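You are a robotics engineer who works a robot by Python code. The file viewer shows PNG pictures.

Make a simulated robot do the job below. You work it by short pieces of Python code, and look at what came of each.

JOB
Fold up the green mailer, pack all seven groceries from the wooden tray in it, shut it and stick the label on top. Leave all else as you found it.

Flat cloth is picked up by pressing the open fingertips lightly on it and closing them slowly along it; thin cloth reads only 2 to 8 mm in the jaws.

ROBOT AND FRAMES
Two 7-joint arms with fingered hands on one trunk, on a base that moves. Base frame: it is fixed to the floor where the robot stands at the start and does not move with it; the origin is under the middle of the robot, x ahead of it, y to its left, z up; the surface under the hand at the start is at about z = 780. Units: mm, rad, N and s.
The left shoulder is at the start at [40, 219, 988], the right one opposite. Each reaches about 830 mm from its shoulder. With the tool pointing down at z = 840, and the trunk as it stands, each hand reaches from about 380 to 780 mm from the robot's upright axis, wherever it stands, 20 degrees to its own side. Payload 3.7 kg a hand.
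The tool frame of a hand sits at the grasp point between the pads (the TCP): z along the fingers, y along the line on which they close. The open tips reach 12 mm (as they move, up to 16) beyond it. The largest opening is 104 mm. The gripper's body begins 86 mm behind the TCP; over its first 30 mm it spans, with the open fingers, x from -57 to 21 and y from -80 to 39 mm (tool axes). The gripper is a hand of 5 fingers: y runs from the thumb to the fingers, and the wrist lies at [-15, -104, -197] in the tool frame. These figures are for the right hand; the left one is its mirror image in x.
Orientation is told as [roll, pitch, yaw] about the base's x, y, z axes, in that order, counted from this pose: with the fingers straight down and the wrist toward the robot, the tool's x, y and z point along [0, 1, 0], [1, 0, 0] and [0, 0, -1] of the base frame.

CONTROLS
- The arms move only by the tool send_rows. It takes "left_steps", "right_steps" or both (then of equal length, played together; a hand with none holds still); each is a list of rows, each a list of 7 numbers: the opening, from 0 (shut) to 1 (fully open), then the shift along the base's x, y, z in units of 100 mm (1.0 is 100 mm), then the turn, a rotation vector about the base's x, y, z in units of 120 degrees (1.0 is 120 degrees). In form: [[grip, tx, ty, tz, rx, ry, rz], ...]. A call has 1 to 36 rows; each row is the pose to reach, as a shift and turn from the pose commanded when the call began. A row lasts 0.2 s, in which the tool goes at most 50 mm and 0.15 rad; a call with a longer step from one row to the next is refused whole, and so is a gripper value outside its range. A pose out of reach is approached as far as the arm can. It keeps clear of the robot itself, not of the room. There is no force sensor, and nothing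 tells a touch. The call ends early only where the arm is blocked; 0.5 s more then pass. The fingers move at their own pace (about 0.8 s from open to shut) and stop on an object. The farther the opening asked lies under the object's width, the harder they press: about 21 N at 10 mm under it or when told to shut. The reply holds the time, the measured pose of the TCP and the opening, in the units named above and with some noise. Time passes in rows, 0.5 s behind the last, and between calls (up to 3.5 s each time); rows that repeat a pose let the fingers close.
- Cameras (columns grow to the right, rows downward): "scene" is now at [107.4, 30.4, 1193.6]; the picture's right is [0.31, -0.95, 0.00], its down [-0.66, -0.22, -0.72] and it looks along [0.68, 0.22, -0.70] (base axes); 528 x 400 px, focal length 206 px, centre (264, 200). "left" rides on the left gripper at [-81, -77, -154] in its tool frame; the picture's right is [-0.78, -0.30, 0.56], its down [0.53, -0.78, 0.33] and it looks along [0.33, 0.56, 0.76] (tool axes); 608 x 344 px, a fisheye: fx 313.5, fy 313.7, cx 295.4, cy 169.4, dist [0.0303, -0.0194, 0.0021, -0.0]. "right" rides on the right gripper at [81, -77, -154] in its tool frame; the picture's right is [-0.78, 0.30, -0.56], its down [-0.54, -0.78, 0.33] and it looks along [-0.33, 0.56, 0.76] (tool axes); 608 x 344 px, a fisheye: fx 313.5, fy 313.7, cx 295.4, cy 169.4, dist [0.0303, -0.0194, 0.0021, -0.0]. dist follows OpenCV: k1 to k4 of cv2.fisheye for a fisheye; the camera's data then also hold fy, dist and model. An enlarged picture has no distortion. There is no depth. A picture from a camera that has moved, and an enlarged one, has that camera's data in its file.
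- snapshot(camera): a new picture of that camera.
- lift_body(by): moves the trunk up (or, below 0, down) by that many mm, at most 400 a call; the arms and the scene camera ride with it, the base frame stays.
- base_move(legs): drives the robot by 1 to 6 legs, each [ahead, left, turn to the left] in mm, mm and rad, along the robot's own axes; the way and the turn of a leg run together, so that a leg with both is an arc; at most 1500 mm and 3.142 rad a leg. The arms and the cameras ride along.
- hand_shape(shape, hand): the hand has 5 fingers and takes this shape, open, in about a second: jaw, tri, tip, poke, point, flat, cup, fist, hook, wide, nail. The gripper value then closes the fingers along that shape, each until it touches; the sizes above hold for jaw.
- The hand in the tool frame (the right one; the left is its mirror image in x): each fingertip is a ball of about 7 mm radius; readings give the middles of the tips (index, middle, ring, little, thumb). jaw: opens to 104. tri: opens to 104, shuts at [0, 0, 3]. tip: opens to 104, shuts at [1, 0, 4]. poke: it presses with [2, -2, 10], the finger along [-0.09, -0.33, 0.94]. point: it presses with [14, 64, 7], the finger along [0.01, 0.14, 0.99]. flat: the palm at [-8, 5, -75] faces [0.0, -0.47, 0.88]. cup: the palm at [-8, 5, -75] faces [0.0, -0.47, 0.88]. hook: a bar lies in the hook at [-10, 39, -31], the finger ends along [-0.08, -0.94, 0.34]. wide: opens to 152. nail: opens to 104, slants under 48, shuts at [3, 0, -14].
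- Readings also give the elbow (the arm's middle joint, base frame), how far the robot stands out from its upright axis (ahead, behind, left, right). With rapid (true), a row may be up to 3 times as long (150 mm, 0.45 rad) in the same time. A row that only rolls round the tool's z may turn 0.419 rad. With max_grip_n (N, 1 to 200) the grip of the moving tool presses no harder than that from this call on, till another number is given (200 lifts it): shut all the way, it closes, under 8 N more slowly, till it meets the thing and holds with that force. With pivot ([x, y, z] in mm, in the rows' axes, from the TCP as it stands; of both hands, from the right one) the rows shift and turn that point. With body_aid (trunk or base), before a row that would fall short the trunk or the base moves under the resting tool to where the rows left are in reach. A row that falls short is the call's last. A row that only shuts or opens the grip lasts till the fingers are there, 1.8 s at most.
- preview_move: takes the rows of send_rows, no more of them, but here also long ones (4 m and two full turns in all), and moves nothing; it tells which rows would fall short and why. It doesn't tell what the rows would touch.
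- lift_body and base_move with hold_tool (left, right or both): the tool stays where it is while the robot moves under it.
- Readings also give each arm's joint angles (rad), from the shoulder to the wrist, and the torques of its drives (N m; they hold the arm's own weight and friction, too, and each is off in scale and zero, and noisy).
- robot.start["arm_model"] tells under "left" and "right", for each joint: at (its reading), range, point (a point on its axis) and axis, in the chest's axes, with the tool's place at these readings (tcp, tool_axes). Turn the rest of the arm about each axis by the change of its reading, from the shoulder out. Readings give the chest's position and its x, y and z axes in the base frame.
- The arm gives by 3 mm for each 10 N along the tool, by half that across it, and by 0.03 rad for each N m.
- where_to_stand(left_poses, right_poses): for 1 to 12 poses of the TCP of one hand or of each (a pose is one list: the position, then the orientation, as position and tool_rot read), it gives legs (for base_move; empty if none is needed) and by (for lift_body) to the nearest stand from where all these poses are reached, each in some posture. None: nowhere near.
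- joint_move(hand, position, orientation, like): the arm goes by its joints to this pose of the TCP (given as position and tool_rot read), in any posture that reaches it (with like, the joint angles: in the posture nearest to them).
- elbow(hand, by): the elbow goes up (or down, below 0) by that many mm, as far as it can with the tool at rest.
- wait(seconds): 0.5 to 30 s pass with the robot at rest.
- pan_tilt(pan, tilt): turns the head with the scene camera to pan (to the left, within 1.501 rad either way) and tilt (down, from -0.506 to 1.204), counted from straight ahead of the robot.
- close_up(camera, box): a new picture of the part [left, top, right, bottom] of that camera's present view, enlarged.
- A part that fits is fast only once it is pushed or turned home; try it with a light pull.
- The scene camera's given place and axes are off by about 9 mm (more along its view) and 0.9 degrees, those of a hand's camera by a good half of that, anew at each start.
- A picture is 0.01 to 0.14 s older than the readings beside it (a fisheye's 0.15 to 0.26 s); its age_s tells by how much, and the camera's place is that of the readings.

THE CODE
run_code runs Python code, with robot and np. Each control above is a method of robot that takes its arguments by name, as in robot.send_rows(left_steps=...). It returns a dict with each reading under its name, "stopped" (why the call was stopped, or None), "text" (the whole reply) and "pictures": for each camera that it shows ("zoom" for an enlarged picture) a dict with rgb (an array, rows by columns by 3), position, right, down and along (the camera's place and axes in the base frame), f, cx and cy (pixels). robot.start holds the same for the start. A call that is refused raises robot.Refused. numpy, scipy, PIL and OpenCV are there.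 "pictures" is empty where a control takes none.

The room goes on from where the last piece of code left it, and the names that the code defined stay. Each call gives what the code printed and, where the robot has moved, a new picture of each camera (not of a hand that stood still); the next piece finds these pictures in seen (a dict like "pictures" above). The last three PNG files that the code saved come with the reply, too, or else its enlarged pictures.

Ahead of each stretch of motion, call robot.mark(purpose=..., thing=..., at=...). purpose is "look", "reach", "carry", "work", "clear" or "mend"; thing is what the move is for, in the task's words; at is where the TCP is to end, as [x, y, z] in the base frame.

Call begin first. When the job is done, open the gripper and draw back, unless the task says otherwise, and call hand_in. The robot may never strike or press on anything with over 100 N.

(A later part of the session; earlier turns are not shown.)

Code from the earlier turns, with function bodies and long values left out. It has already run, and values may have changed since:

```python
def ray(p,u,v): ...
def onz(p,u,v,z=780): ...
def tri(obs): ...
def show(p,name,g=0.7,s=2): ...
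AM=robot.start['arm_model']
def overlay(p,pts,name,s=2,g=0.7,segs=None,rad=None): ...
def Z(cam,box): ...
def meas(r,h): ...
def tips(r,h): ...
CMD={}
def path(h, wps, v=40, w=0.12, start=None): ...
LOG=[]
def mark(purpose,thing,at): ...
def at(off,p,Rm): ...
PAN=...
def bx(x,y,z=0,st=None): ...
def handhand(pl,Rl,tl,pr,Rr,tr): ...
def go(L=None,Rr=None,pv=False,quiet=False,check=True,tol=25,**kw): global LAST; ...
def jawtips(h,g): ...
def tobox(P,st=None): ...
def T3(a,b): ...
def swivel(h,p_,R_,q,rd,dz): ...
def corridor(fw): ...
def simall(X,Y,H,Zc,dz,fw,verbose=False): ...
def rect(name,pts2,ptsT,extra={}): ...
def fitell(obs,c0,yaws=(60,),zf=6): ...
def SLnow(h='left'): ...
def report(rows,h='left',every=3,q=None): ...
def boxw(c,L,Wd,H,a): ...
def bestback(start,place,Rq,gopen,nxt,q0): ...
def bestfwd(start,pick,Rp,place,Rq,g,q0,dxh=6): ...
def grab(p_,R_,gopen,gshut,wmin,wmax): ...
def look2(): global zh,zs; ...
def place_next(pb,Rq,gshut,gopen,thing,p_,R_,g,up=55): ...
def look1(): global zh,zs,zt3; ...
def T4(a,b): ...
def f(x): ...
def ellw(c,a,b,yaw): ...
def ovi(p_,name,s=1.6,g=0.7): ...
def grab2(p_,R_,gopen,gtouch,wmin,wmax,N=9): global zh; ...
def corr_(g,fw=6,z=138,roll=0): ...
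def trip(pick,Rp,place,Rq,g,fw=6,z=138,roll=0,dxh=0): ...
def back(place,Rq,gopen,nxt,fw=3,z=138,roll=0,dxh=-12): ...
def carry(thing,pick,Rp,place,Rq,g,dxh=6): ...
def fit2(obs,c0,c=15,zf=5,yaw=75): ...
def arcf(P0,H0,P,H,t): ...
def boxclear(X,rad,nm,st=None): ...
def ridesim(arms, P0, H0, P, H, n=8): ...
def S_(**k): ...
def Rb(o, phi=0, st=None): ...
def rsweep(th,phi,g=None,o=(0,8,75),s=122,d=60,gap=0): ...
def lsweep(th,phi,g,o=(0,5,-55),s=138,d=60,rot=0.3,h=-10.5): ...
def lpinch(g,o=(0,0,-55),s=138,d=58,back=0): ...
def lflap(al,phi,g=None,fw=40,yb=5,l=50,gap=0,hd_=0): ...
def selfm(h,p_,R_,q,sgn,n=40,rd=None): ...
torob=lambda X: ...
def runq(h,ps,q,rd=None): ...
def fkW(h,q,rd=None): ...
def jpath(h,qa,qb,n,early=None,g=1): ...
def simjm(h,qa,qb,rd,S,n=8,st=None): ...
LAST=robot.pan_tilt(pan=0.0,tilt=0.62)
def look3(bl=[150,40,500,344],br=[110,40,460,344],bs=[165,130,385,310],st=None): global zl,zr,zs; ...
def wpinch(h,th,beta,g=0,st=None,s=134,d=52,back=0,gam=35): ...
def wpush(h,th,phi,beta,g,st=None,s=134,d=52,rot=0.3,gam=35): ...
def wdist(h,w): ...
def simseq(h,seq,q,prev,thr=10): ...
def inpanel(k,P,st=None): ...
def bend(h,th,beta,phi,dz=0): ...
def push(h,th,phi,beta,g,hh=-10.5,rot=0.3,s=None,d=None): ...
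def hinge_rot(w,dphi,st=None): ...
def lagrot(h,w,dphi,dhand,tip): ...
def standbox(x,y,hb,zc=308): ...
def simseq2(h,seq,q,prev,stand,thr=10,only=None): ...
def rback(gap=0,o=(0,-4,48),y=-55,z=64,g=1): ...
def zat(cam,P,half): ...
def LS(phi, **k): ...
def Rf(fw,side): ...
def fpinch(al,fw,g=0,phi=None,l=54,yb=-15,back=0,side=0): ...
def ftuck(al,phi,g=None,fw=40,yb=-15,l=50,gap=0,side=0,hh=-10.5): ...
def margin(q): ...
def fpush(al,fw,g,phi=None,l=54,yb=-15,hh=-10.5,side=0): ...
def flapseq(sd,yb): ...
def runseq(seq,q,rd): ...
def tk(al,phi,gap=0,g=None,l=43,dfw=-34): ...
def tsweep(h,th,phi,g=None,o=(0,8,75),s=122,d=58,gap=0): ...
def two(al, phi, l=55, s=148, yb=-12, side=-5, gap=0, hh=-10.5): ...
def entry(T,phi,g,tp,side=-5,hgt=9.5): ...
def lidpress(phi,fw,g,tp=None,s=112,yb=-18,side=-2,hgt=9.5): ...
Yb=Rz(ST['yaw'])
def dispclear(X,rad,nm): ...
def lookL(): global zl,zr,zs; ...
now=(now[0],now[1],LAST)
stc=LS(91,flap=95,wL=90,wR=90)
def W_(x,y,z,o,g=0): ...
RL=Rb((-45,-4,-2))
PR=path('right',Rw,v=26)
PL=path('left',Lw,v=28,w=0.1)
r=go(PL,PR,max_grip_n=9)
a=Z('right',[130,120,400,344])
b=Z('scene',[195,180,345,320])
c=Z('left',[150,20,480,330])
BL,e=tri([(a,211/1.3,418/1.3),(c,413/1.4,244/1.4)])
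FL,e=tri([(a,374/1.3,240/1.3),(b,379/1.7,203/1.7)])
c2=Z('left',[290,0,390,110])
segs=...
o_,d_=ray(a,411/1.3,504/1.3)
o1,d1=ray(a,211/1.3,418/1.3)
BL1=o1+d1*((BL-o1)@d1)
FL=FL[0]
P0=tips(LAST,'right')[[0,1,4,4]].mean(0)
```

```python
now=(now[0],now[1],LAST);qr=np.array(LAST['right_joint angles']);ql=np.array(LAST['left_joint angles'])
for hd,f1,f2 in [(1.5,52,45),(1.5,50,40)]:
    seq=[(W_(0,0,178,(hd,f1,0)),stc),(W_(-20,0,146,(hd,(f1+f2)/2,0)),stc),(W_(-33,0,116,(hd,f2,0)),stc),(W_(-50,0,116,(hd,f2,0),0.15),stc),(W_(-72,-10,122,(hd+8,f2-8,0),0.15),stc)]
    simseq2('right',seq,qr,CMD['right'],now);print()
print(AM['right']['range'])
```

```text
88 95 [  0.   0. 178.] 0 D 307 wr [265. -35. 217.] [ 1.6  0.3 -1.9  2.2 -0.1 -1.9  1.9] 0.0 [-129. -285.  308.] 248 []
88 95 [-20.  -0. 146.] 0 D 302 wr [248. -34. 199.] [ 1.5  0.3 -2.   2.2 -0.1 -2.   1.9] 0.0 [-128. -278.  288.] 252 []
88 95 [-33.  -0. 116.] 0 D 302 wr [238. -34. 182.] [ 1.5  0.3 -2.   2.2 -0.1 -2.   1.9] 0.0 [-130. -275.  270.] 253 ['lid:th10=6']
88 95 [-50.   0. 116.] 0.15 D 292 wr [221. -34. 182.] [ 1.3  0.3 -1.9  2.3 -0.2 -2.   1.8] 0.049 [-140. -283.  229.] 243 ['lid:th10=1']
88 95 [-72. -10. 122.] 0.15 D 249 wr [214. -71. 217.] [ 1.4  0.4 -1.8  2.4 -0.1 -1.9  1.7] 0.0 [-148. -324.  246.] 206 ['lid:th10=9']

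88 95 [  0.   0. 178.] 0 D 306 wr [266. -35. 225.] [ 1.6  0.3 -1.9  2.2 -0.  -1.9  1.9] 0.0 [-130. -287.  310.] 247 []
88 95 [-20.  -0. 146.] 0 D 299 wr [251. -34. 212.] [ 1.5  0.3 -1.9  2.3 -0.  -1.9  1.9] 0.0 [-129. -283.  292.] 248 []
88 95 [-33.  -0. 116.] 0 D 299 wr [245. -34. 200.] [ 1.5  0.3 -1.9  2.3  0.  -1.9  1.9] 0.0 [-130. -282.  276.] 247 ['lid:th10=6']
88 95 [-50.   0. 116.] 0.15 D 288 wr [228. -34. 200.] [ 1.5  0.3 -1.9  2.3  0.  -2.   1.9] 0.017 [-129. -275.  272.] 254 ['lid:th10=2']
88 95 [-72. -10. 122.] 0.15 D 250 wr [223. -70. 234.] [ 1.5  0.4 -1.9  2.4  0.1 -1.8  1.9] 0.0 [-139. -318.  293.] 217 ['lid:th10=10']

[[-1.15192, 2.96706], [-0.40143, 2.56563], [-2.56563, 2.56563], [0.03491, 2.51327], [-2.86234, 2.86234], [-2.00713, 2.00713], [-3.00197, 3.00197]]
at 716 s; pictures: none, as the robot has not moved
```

```python
eR=np.array([-3.2,3.5,-1.0])
mark('carry','label',bx(-33,4,116))
r=go(Rr=path('right',[(bx(2,5.5,182)-eR,Rb((1.5,50,0)),0.0,4)]))
print(tobox(meas(r,'right')[0]))
def lookP(bl=[230,0,430,190],br=[140,150,360,344]):
    global a,b,c
    a=Z('right',br);b=Z('scene',[195,180,345,320]);c=Z('left',bl)
    overlay(a,[],'a.png',s=1.4,g=0.6,segs=segs);overlay(b,[],'b.png',s=1.5,g=0.8,segs=segs);overlay(c,[],'c.png',s=1.4,g=0.7,segs=segs)
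lookP()
```

```text
t 717.6 stopped None
 right p [ 92.1 -49.7 180.9] err [-1.3  3.2 -2.1] yfr [ 4.3 50.  -0.3] w 0.6 jaw q [1.6, 0.32, -1.92, 2.23, -0.04, -1.9, 1.88] elb [ -29. -343.  313.]
[  3.8   5.2 180.9]
at 718 s; pictures: scene, right, a.png, b.png, c.png
```

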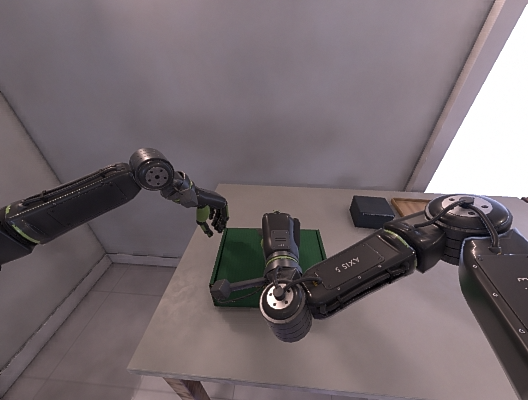

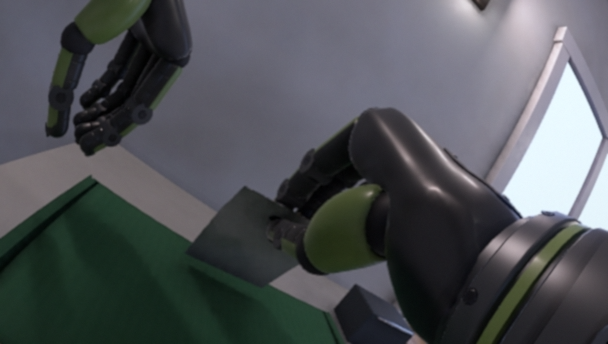

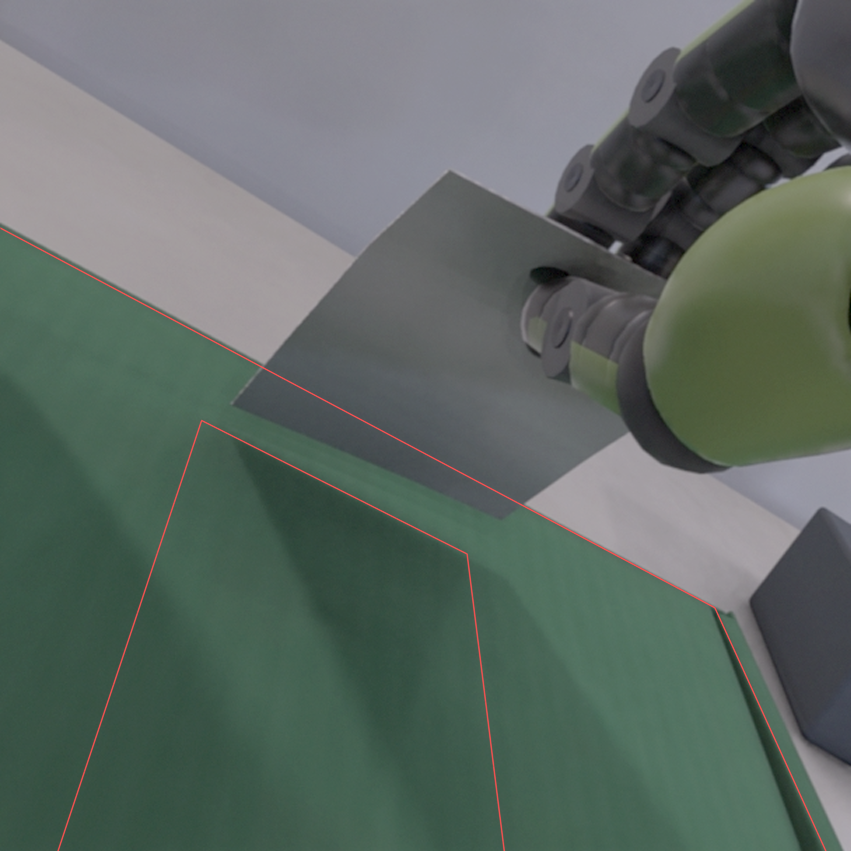

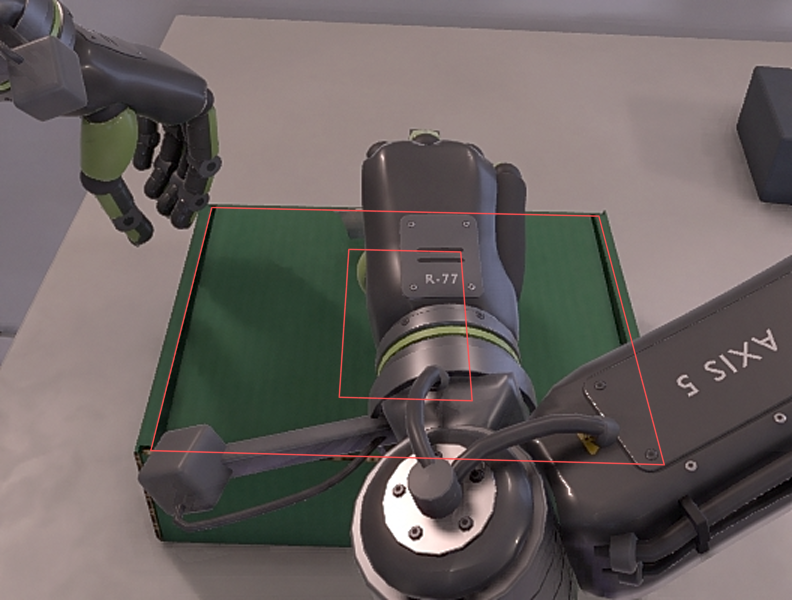

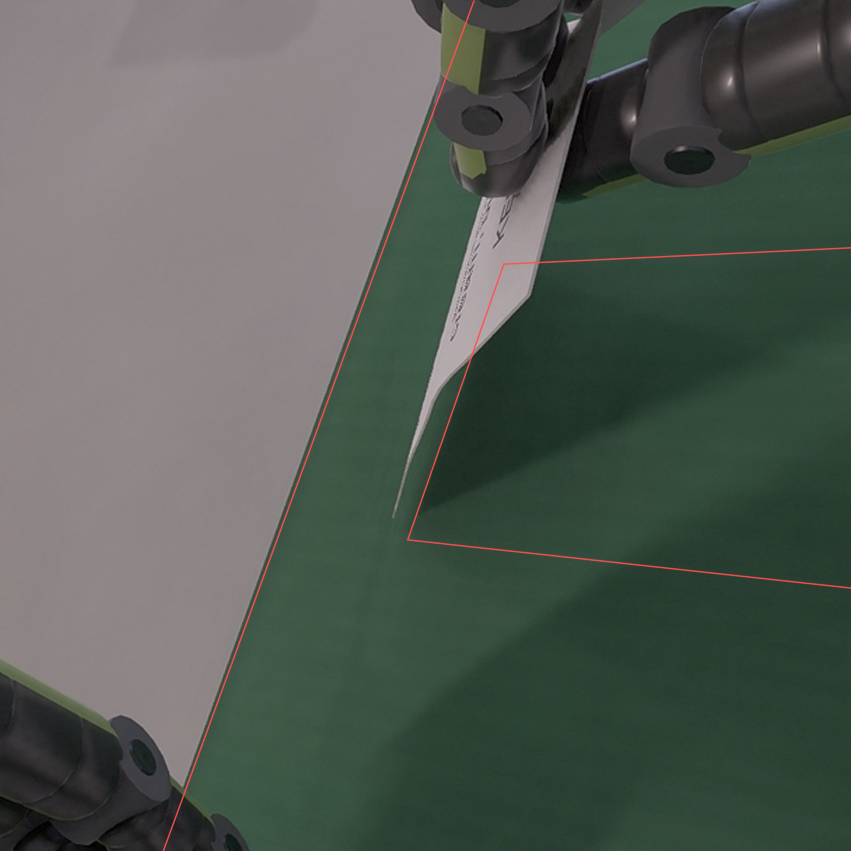

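```python
BL,e=tri([(a,232/1.4,404/1.4),(c,393/1.4,517/1.4)]);print('BL',tobox(BL),e)
FL,e=tri([(a,449/1.4,171/1.4),(c,531/1.4,295/1.4)]);print('FL',tobox(FL),e)
o_,d_=ray(a,503/1.4,519/1.4)
for t in range(280,312,4):
    X=o_+t*d_;print(t,tobox(X).round(1),'BL',np.linalg.norm(X-BL).round(1),'FL',np.linalg.norm(X-FL).round(1))
print(np.linalg.norm(FL-BL),tobox(tips(LAST,'right')).round(1))
# lid back corners seen by the right camera
print(tobox(onz(a,733/1.4,613/1.4,92.5)))
```

```text
BL [60.9 34.3 97.2] [0.6, 0.6]
FL [ -7.4  39.  186.6] [0.6, 0.6]
280 [ 53.6 -38.3 106.9] BL 73.6 FL 126.8
284 [ 56.9 -40.  105.2] BL 74.8 FL 130.4
288 [ 60.2 -41.6 103.6] BL 76.1 FL 134.0
292 [ 63.5 -43.2 102. ] BL 77.7 FL 137.6
296 [ 66.8 -44.8 100.4] BL 79.4 FL 141.3
300 [ 70.1 -46.4  98.8] BL 81.2 FL 145.0
304 [ 73.3 -48.   97.1] BL 83.2 FL 148.7
308 [ 76.6 -49.6  95.5] BL 85.4 FL 152.4
112.60877672119558 [[  9.8  11.  182.5]
 [ 10.2  -5.4 184. ]
 [  4.8 -22.5 181.2]
 [ -2.2 -36.7 192.3]
 [  1.6   5.2 175.2]]
[  98.7 -148.    92.5]
at 718 s; pictures: none, as the robot has not moved
```

```python
eR=np.array([-2.0,3.2,-1.2])
Rw=[(bx(0.8,6,173)-eR,Rb((3,50,0)),0.0,2),(bx(-12,5.5,162)-eR,Rb((3.5,48,0)),0.0,2),(bx(-22.5,5,148.7)-eR,Rb((3.5,46,0)),0.0,2),(bx(-30,4.5,131.7)-eR,Rb((3.5,43,0)),0.0,2),(bx(-33,4,117)-eR,Rb((3.5,41,0)),0.0,3)]
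PR=path('right',Rw)
PL=path('left',[(None,None,None,5),(bx(32,80,135),RL,0.1,6)])
print(handhand(bx(32,80,135),RL,jawtips('left',0.1),Rw[2][0],Rw[2][1],jawtips('right',0)))
r=go(PL,PR)
print(tobox(meas(r,'right')[0]),tobox(tips(r,'right')).round(1))
lookP(bl=[240,0,480,240],br=[130,120,360,344])
```

```text
(58, 'cam', 'palm')
t 720.3 stopped None
 left p [115.   29.3 133.7] err [-1.8  2.9 -1.3] yfr [-42.4  -3.9  -2.1] w 12.4 jaw q [1.48, 0.61, -1.36, 1.68, 1.4, -1.17, 0.27] elb [-113.  337.  290.]
 right p [ 53.4 -54.4 116.3] err [-4.   1.4 -1.9] yfr [ 6.2 40.7 -0.3] w 0.6 jaw q [1.5, 0.32, -1.96, 2.28, 0.0, -1.9, 1.92] elb [ -28. -345.  282.]
[-35.    2.3 116.3] [[-29.1   7.8 117.1]
 [-27.9  -8.  118.4]
 [-32.4 -24.8 116.9]
 [-37.7 -39.6 128.7]
 [-38.2   2.1 111.1]]
at 720 s; pictures: scene, right, left, a.png, b.png, c.png
```

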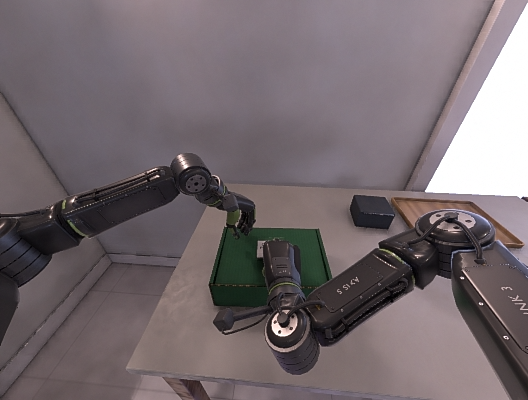

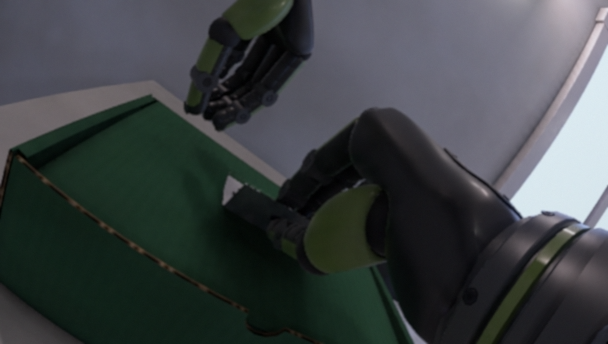

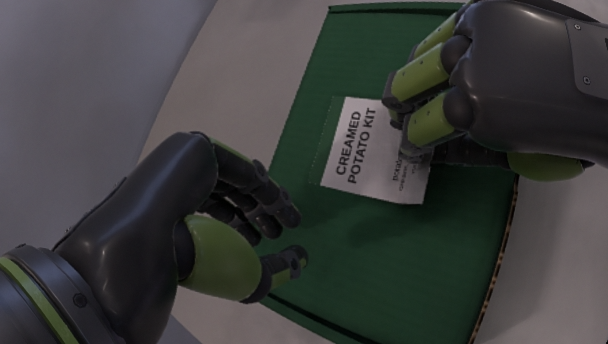

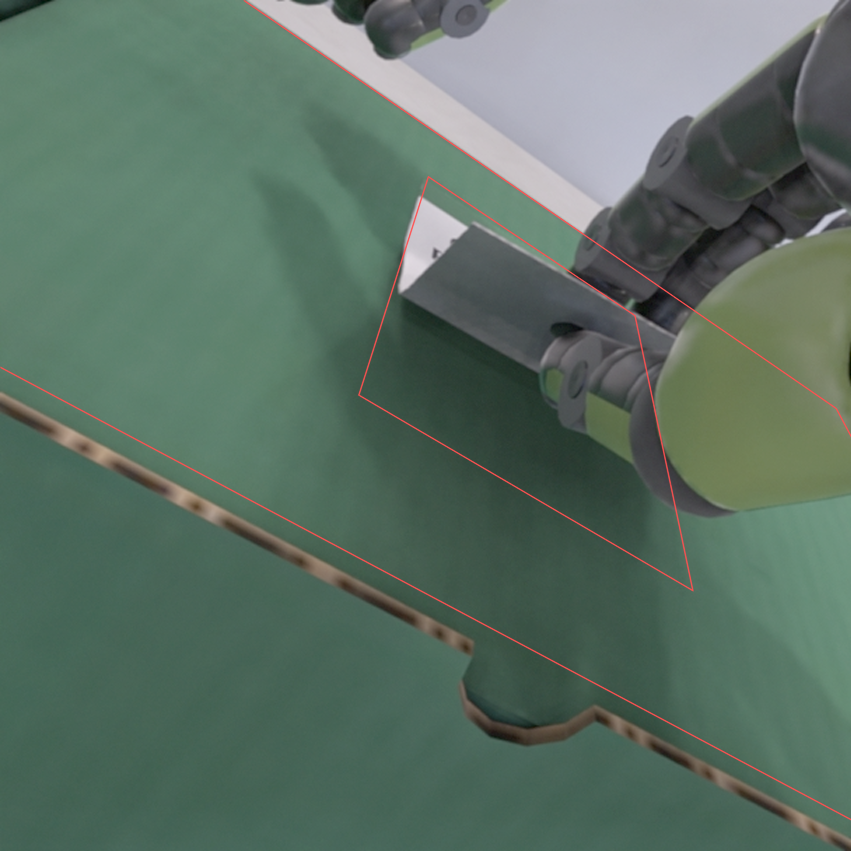

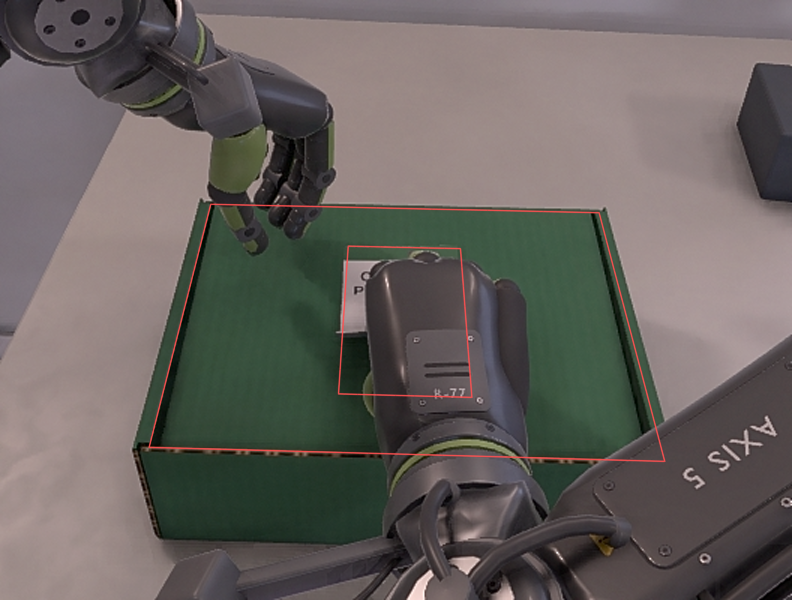

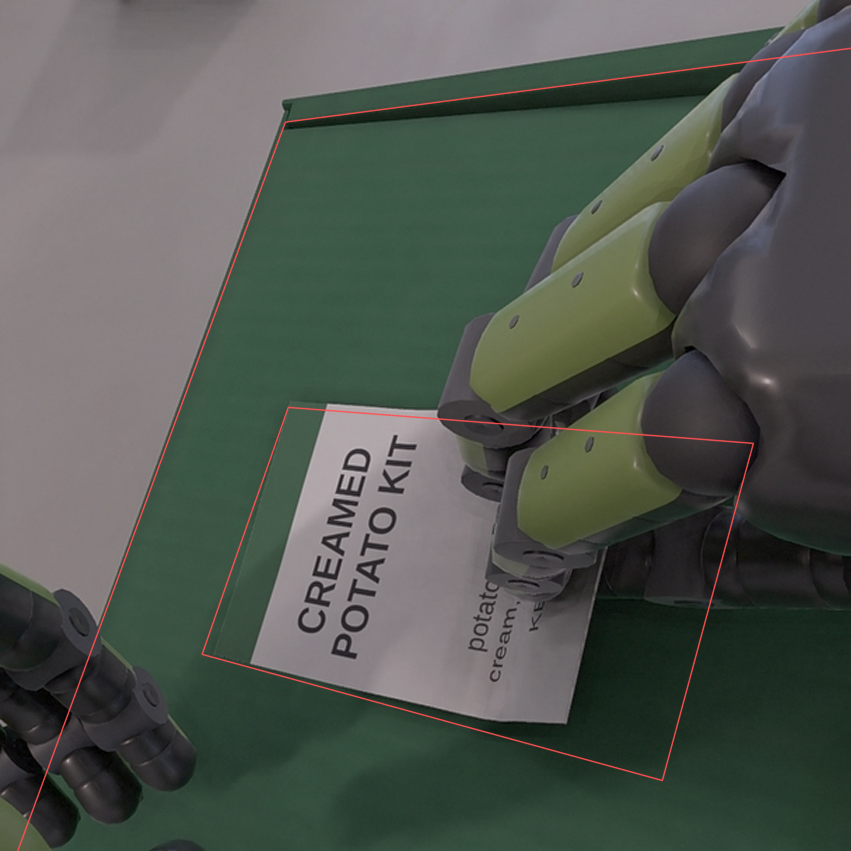

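```python
tpL=np.array(LAST['left_fingertips']);eL=np.array([-1.8,2.7,-0.5])
pt1=at(tpL[0],bx(35,-12,99),RL)
print(tobox(pt1+tpL@RL.T).round(1),handhand(pt1,RL,tpL,*meas(LAST,'right'),jawtips('right',0)))
mark('work','label',pt1)
r=go(path('left',[(pt1-eL+Yb@[0,10,17],RL,0.1,4),(pt1-eL+[0,0,6],RL,0.1,2),(pt1-eL,RL,0.1,2)]))
print(tobox(tips(r,'left')).round(1))
lookP(bl=[220,90,480,330],br=[130,120,360,344])
```

```text
[[ 35.  -12.   99. ]
 [ 47.7   0.4  97.8]
 [ 59.8  10.6 101.2]
 [ 73.   20.  112.6]
 [ 21.3  11.5 100.8]] (27, 'th8', 'f0_8')
t 722.3 stopped None
 left p [122.5 -54.4 106.5] err [1.2 1.3 3. ] yfr [-42.5  -3.4  -1.9] w 12.6 jaw q [1.46, 0.39, -1.42, 1.59, 1.27, -1.12, 0.41] elb [-81. 274. 282.]
[[ 37.3 -13.3 103.4]
 [ 49.2  -0.4 102.3]
 [ 62.8   9.  104.9]
 [ 75.9  18.4 116.3]
 [ 24.3  10.  104.1]]
at 722 s; pictures: scene, left, a.png, b.png, c.png
```

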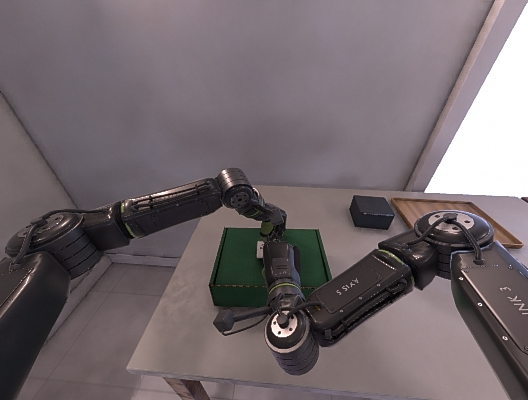

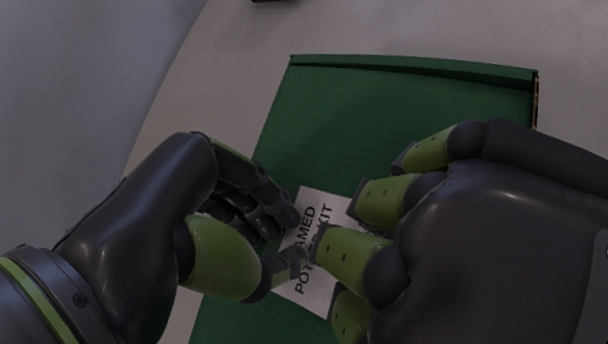

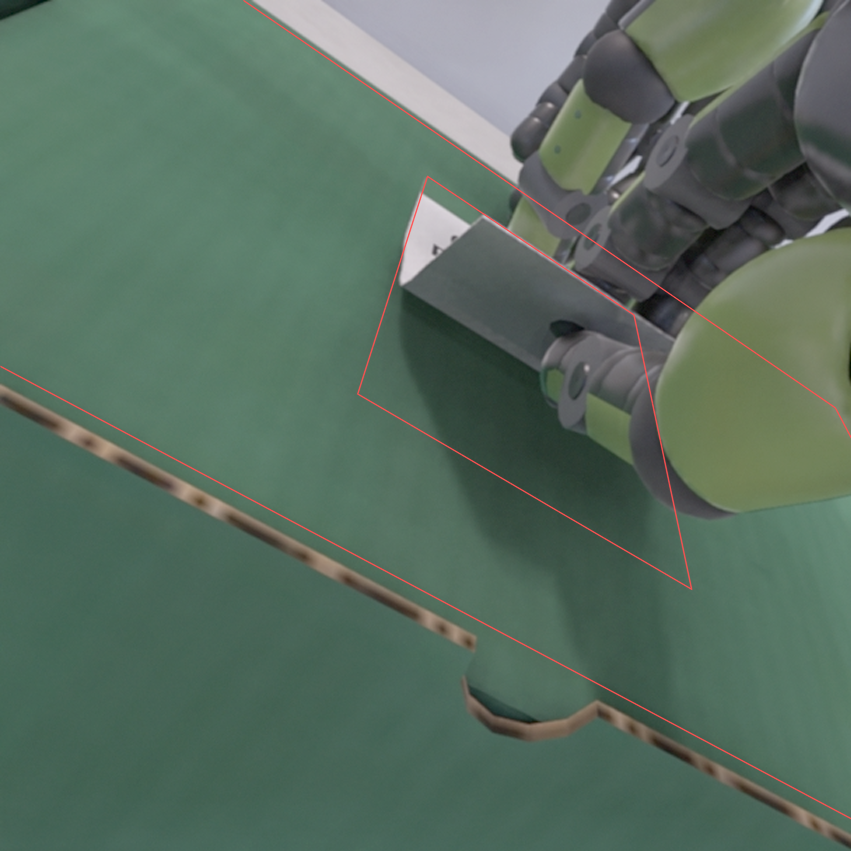

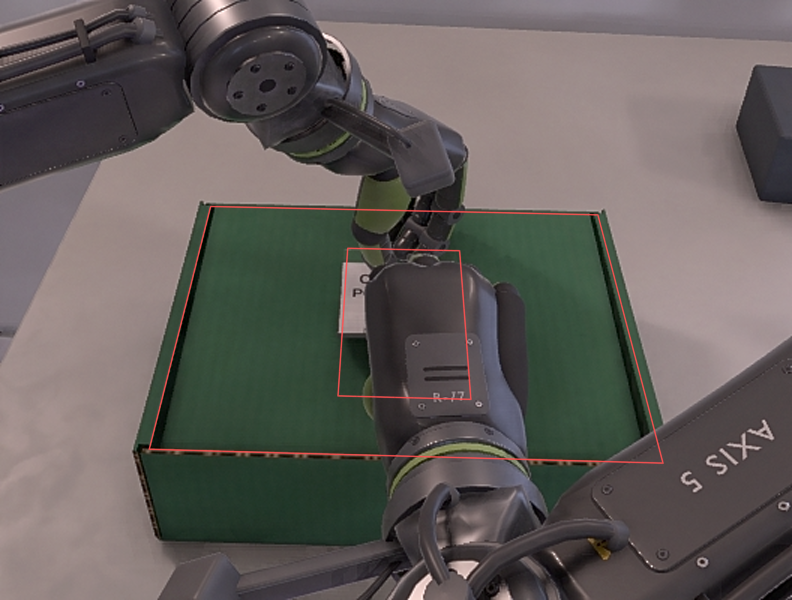

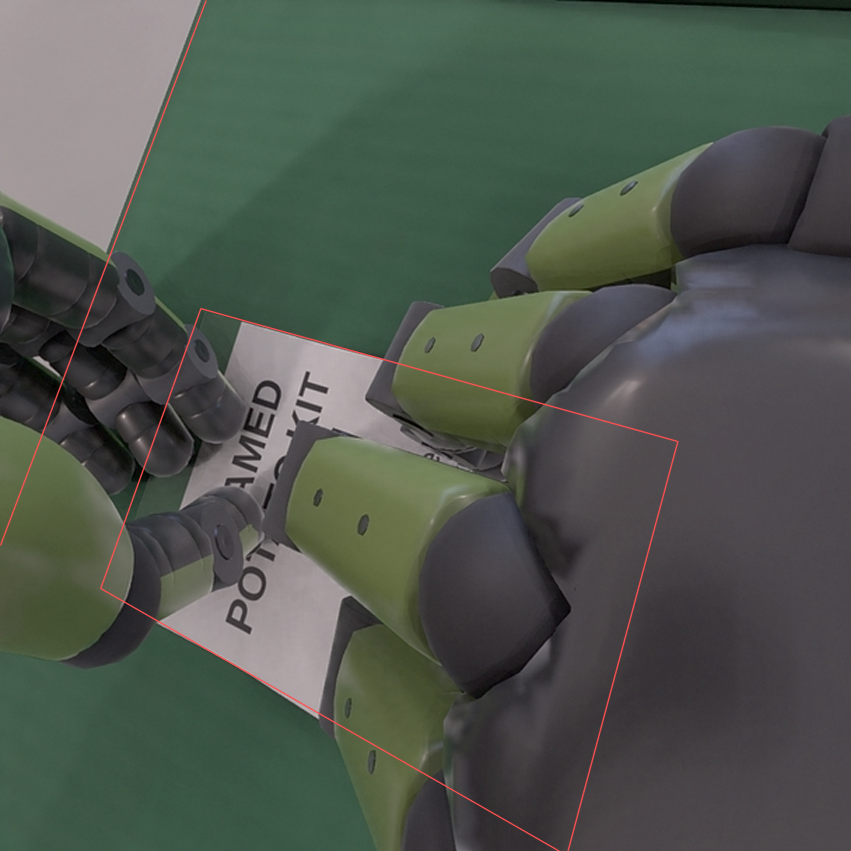

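```python
now=(now[0],now[1],LAST);qr=np.array(LAST['right_joint angles'])
eR=np.array([-3.5,2,-1.5])
Rw=[(bx(-36,3,119)-eR,Rb((4,40,0)),0.1,1),(bx(-39,2,121)-eR,Rb((5,40,0)),0.22,2),(bx(-56,-3,120)-eR,Rb((9,38,0)),0.24,3),(bx(-72,-12,122)-eR,Rb((10,38,0)),0.24,3)]
simseq2('right',[([w[0],w[1],w[2]],stc) for w in Rw],qr,CMD['right'],now)
print([handhand(*meas(LAST,'left'),tpL,w[0],w[1],jawtips('right',w[2])) for w in Rw])
o=go(Rr=path('right',Rw),pv=True)
```

```text
88 95 [-33.   1. 121.] 0.1 D 293 wr [246. -42. 205.] [ 1.5  0.3 -1.9  2.3  0.  -1.9  1.9] 0.001 [-131. -290.  284.] 241 ['lid:th10=7']
88 95 [-36.  -0. 123.] 0.22 D 288 wr [244. -47. 207.] [ 1.5  0.3 -2.   2.3  0.  -1.9  1.9] 0.0 [-131. -294.  286.] 237 ['lid:th10=6']
88 95 [-53.  -5. 122.] 0.24 D 266 wr [232. -65. 213.] [ 1.5  0.4 -2.   2.4  0.  -1.8  1.9] 0.0 [-136. -310.  291.] 223 ['lid:th10=5']
88 95 [-69. -14. 124.] 0.24 D 248 wr [216. -77. 215.] [ 1.5  0.4 -2.   2.4 -0.  -1.8  1.9] 0.0 [-138. -317.  292.] 217 ['lid:th10=7']
[(23, 'th7', 'f0_8'), (20, 'th7', 'f0_8'), (24, 'cam', 'palm'), (28, 'cam', 'f0_0')]
9 rows every row is in reach
at 722 s; pictures: scene
```

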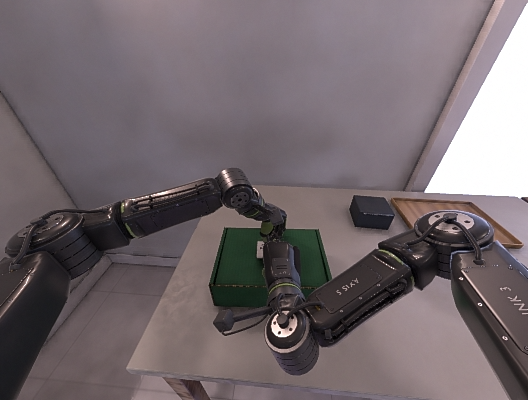

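```python
mark('clear','label',Rw[-1][0])
r=go(Rr=path('right',[Rw[0],Rw[1],(None,None,None,1),Rw[2]]))
print(tobox(tips(r,'right')).round(1))
lookP(bl=[220,90,480,330],br=[130,120,360,344])
```

```text
t 724.2 stopped None
 right p [ 32.8 -60.9 121.4] err [-3.3  1.7 -0.1] yfr [11.7 38.2 -0.4] w 25.6 jaw q [1.52, 0.4, -1.96, 2.39, 0.01, -1.82, 1.9] elb [ -38. -367.  289.]
[[-39.3   5.6 129.7]
 [-36.  -11.6 130.7]
 [-35.7 -28.9 134.1]
 [-38.8 -43.4 144.6]
 [-70.4  -6.4 106.4]]
at 724 s; pictures: scene, right, a.png, b.png, c.png
```

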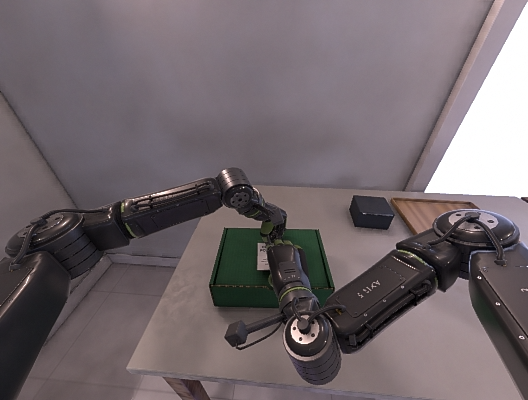

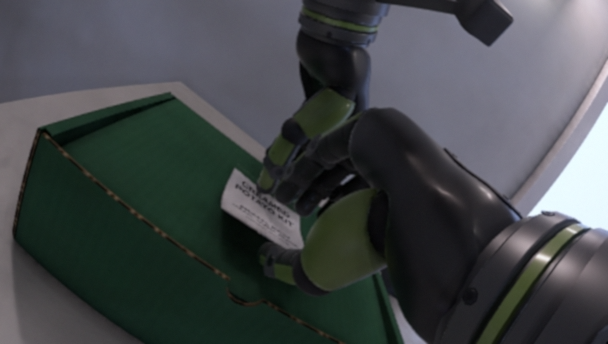

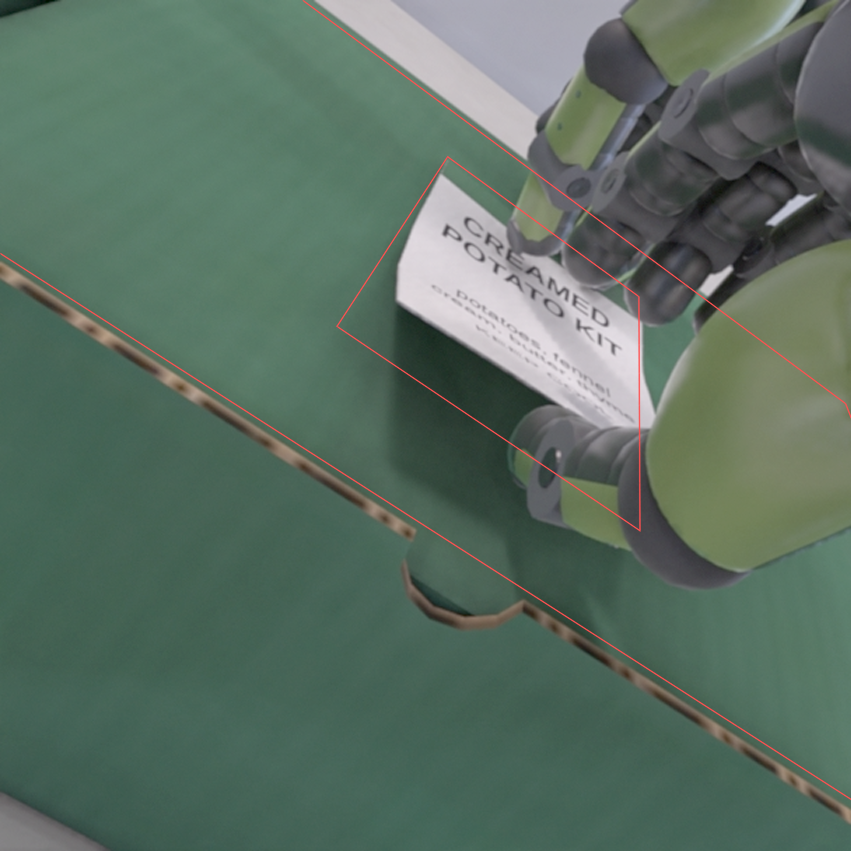

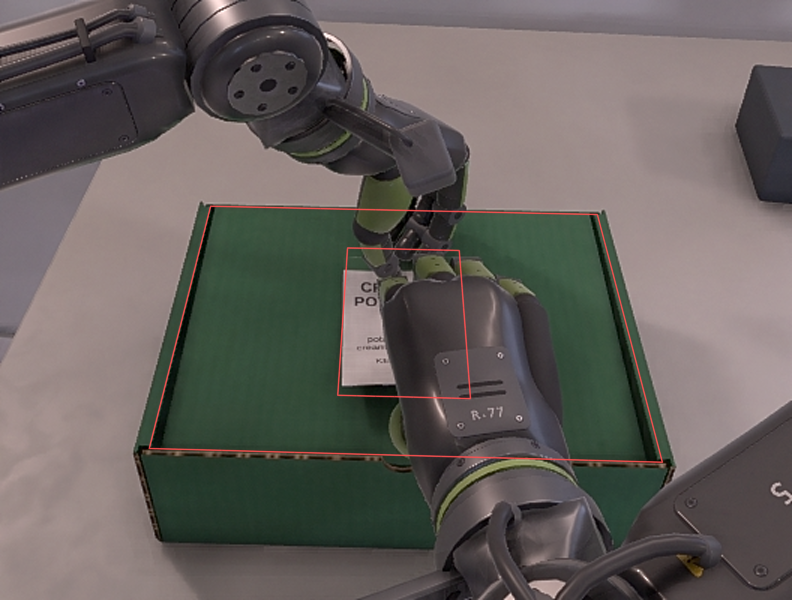

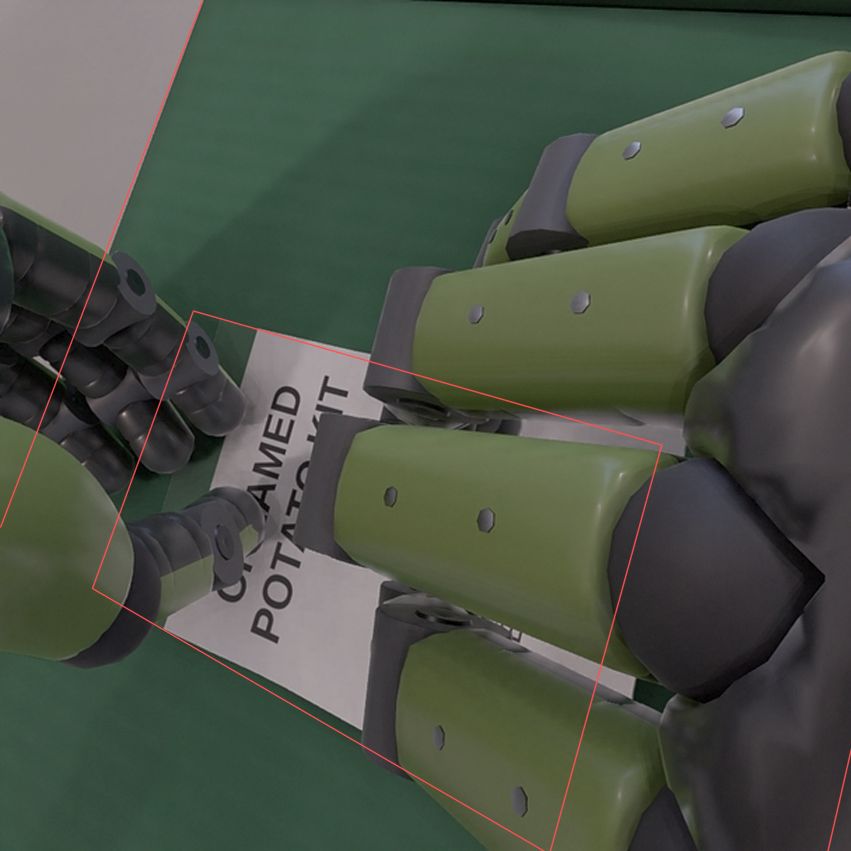

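```python
X,e=tri([(a,441/1.4,175/1.4),(c,165/1.4,627/1.4)]);print('white BL',tobox(X),e,tobox(tri([(a,441/1.4,175/1.4),(c,165/1.4,627/1.4),(b,343/1.5,270/1.5)])[0]))
X,e=tri([(a,398/1.4,300/1.4),(b,342/1.5,385/1.5)]);print('FL',tobox(X),e)
r=robot.preview_move(left_steps=[[0.1,0,0,0,0,0,0]])
print(r['text'][:1500])
a2=Z('right',[215,150,325,260]);show(a2,'a.png',s=1.5,g=0.6)
c2=Z('left',[250,190,340,290]);show(c2,'c.png',s=1.4,g=0.6)
```

```text
white BL [31.1 36.5 95.9] [0.4, 0.4] [32.4 37.6 95.7]
FL [-62.6  33.5 107. ] [1.4, 1.4]
every row is in reach
left fingertips at the last pose, as now bent (base frame): [[598.0, 244.0, 879.0], [611.0, 255.0, 878.0], [624.0, 263.0, 881.0], [639.0, 271.0, 893.0], [586.0, 269.0, 881.0]]
at 724 s; pictures: scene, a.png, c.png
```

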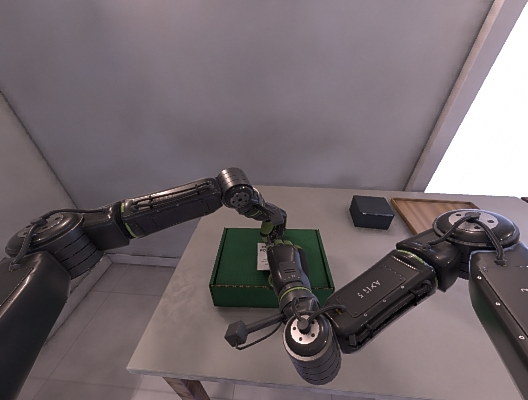

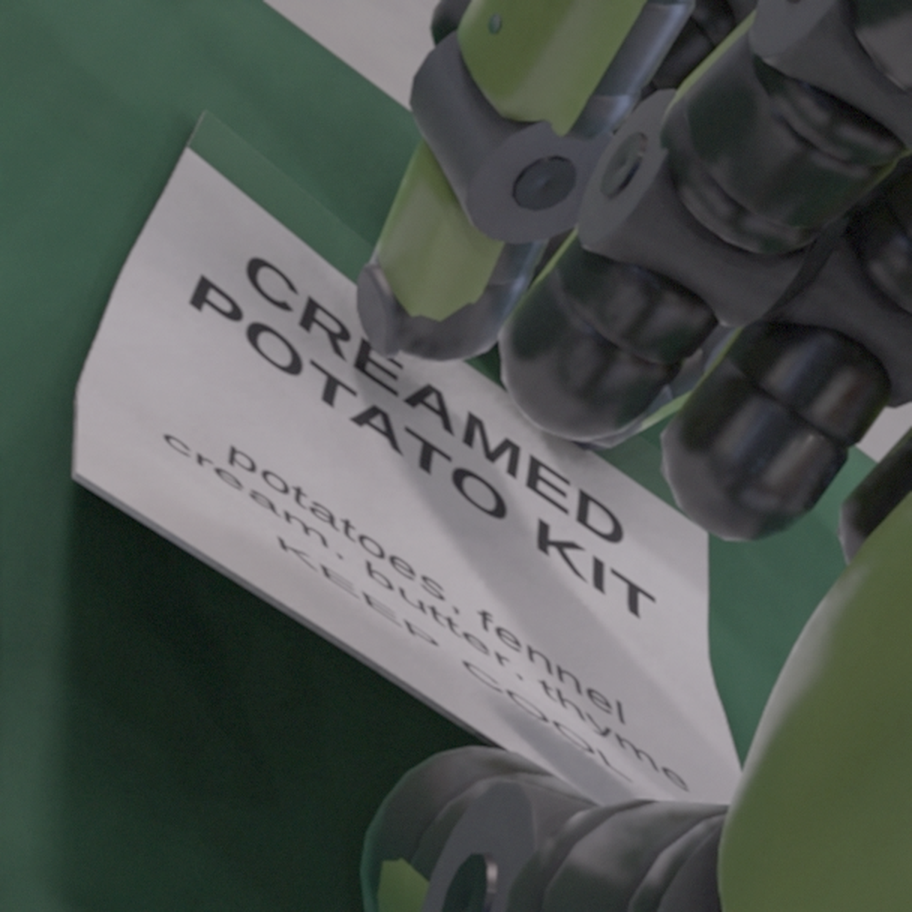

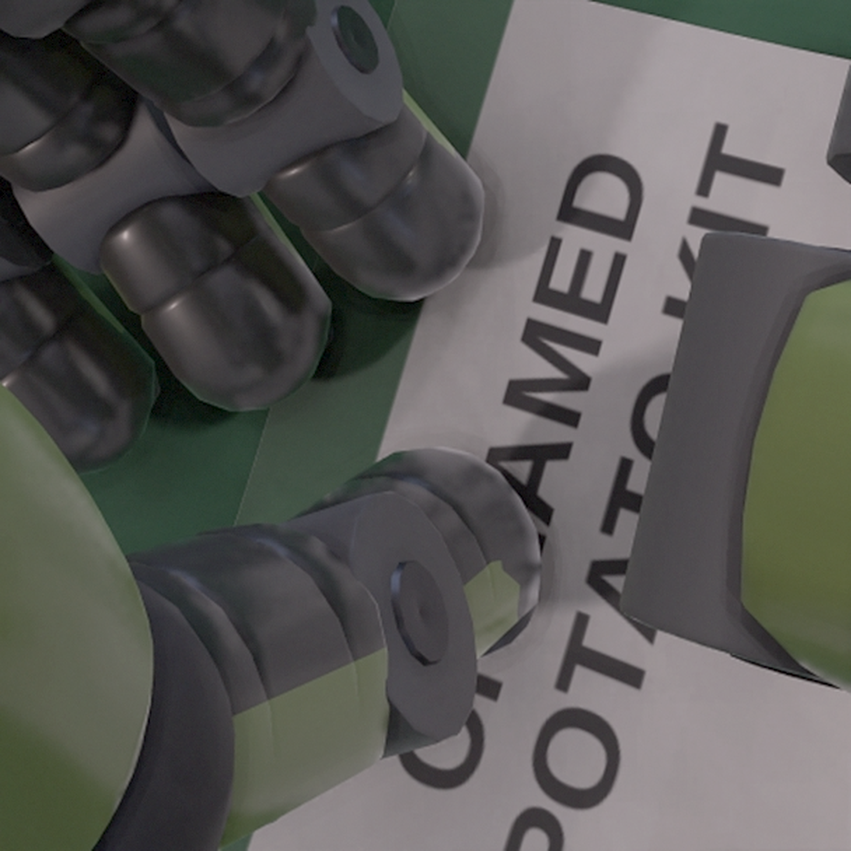

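```python
c3=Z('left',[250,180,380,320]);show(c3,'c.png',s=1.5,g=0.6)
b3=Z('scene',[245,228,305,288]);show(b3,'b.png',s=1.7,g=0.7)
print(tobox(tri([(a2,655/1.5,600/1.5),(c2,722/1.4,124/1.4)])[0]),tri([(a2,655/1.5,600/1.5),(c2,722/1.4,124/1.4)])[1])
print(tobox(tri([(a2,248/1.5,272/1.5),(c2,440/1.4,790/1.4)])[0]),tri([(a2,248/1.5,272/1.5),(c2,440/1.4,790/1.4)])[1])
```

```text
[ 13.7 -31.6  92.4] [0.1, 0.1]
[17.6 24.6 94.2] [0.1, 0.1]
at 724 s; pictures: c.png, b.png
```

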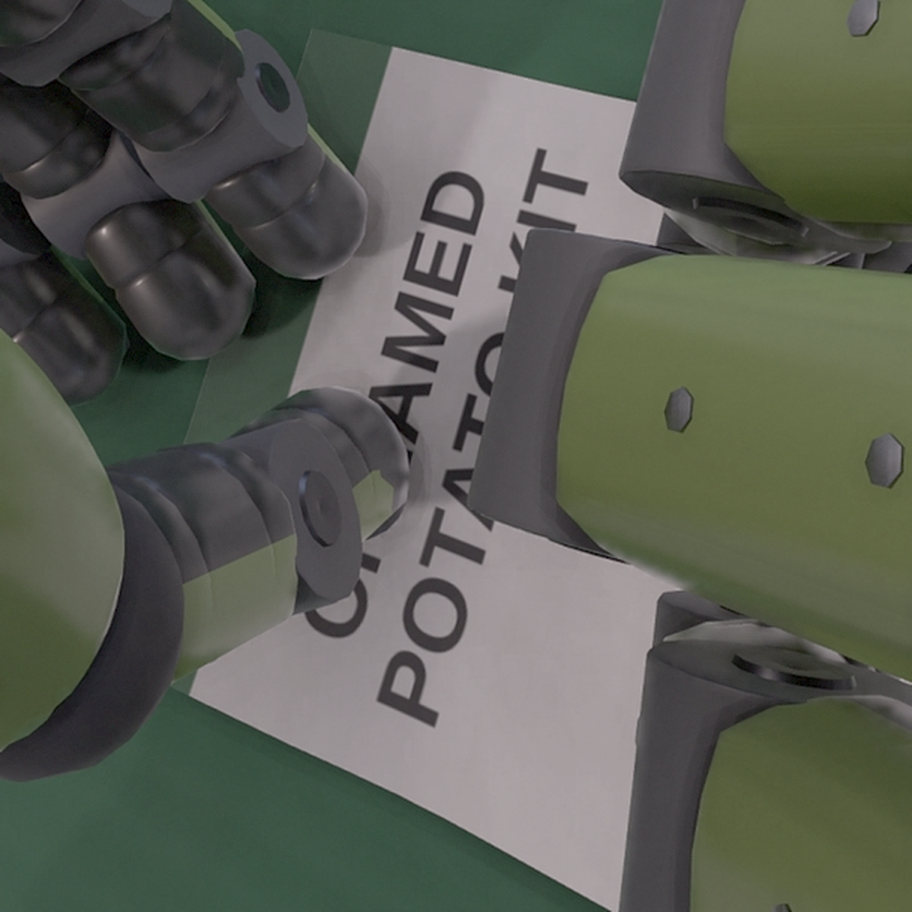

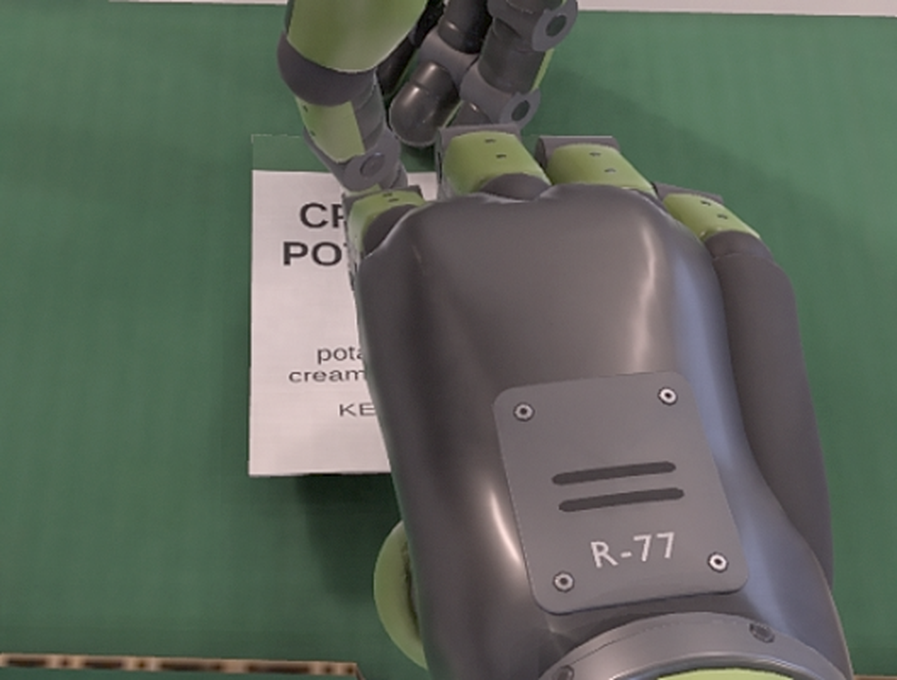

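```python
print('BL',tobox(tri([(a2,204/1.5,111/1.5),(c3,172/1.5,685/1.5)])[0]),tobox(tri([(a2,204/1.5,111/1.5),(b3,252/1.7,135/1.7)])[0]))
for z in (92,94): print(z,'BL c',tobox(onz(c3,172/1.5,685/1.5,z)),'BR c',tobox(onz(c3,311/1.5,30/1.5,z)),'BL s',tobox(onz(b3,252/1.7,135/1.7,z)),'back',tobox(onz(b3,700/1.7,12/1.7,z)),'front',tobox(onz(b3,200/1.7,660/1.7,z)))
print('FL',tri([(a2,73/1.5,475/1.5),(b3,248/1.7,474/1.7)])[1],tobox(tri([(a2,73/1.5,475/1.5),(b3,248/1.7,474/1.7)])[0]))
print(tobox(tips(LOG[-2],'left')).round(1),tobox(tips(LAST,'left')).round(1))
print([l['left_joint torques'] for l in LOG[-3:]])
```

```text
BL [ 31.7  36.8 100. ] [45.6 38.9 95.8]
92 BL c [36.2 37.8 92. ] BR c [ 48.6 -37.4  92. ] BL s [49.4 40.3 92. ] back [ 98.2 -78.5  92. ] front [-95.8  43.3  92. ]
94 BL c [35.  37.2 94. ] BR c [ 47.2 -37.2  94. ] BL s [47.5 40.2 94. ] back [ 96.1 -78.1  94. ] front [-97.1  43.2  94. ]
FL [1.5, 1.5] [-62.3  33.7 106.6]
[[ 37.3 -13.3 103.4]
 [ 49.2  -0.4 102.3]
 [ 62.8   9.  104.9]
 [ 75.9  18.4 116.3]
 [ 24.3  10.  104.1]] [[ 36.1 -14.  102.5]
 [ 46.3  -1.4 102.2]
 [ 60.    9.2 105.4]
 [ 73.2  18.7 116.7]
 [ 21.5  10.2 104.7]]
[[13.73, 1.01, 6.04, 0.79, -0.19, 1.19, 0.15], [12.29, 0.27, 4.46, 0.7, -0.02, 0.34, 0.1], [11.55, 0.35, 3.63, -0.35, -0.37, 0.14, 0.06]]
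at 724 s; pictures: none, as the robot has not moved
```

```python
now=(now[0],now[1],LAST);qr=np.array(LAST['right_joint angles'])
Rw=[(bx(-66,-12,122),Rb((9,38,0)),0.24,2),(bx(-60,-38,140),Rb((7,38,0)),0.24,2),(bx(-28,-92,157),Rb((9,36,0)),0.45),(bx(8,-170,172),Rb((17,36,0)),0.75),(bx(15,-240,178),Rb((27,38,0)),1.0)]
simseq2('right',[([w[0],w[1],w[2]],stc) for w in Rw],qr,CMD['right'],now)
PR=path('right',Rw,v=30)
print([handhand(*meas(LAST,'left'),tpL,w[0],w[1],jawtips('right',w[2]))[0] for w in PR])
o=go(Rr=PR,pv=True)
```

```text
88 95 [-66. -12. 122.] 0.24 D 253 wr [218. -72. 213.] [ 1.5  0.4 -2.   2.4 -0.  -1.9  1.9] 0.001 [-137. -313.  287.] 220 ['lid:th10=6', 'flap:th10=10']
88 95 [-60. -38. 140.] 0.24 D 238 wr [222. -91. 231.] [ 1.6  0.5 -1.9  2.5  0.  -1.8  1.9] 0.0 [-146. -339.  301.] 200 []
88 95 [-28. -92. 157.] 0.45 D 236 wr [ 257. -152.  255.] [ 1.7  0.8 -2.   2.5  0.1 -1.5  1.8] 0.019 [-198. -421.  331.] 160 []
88 95 [   8. -170.  172.] 0.75 D 266 wr [ 299. -258.  270.] [ 1.8  1.2 -2.   2.4  0.1 -0.9  1.6] 0.0 [-304. -500.  335.] 196 []
88 95 [  15. -240.  178.] 1.0 D 313 wr [ 316. -361.  269.] [ 2.   1.5 -2.1  2.2  0.3 -0.3  1.2] 0.0 [-386. -527.  317.] 191 []
[26, 29, 22, 18, 24, 35, 50, 65, 79, 98, 118, 139, 159]
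13 rows every row is in reach
at 724 s; pictures: scene
```

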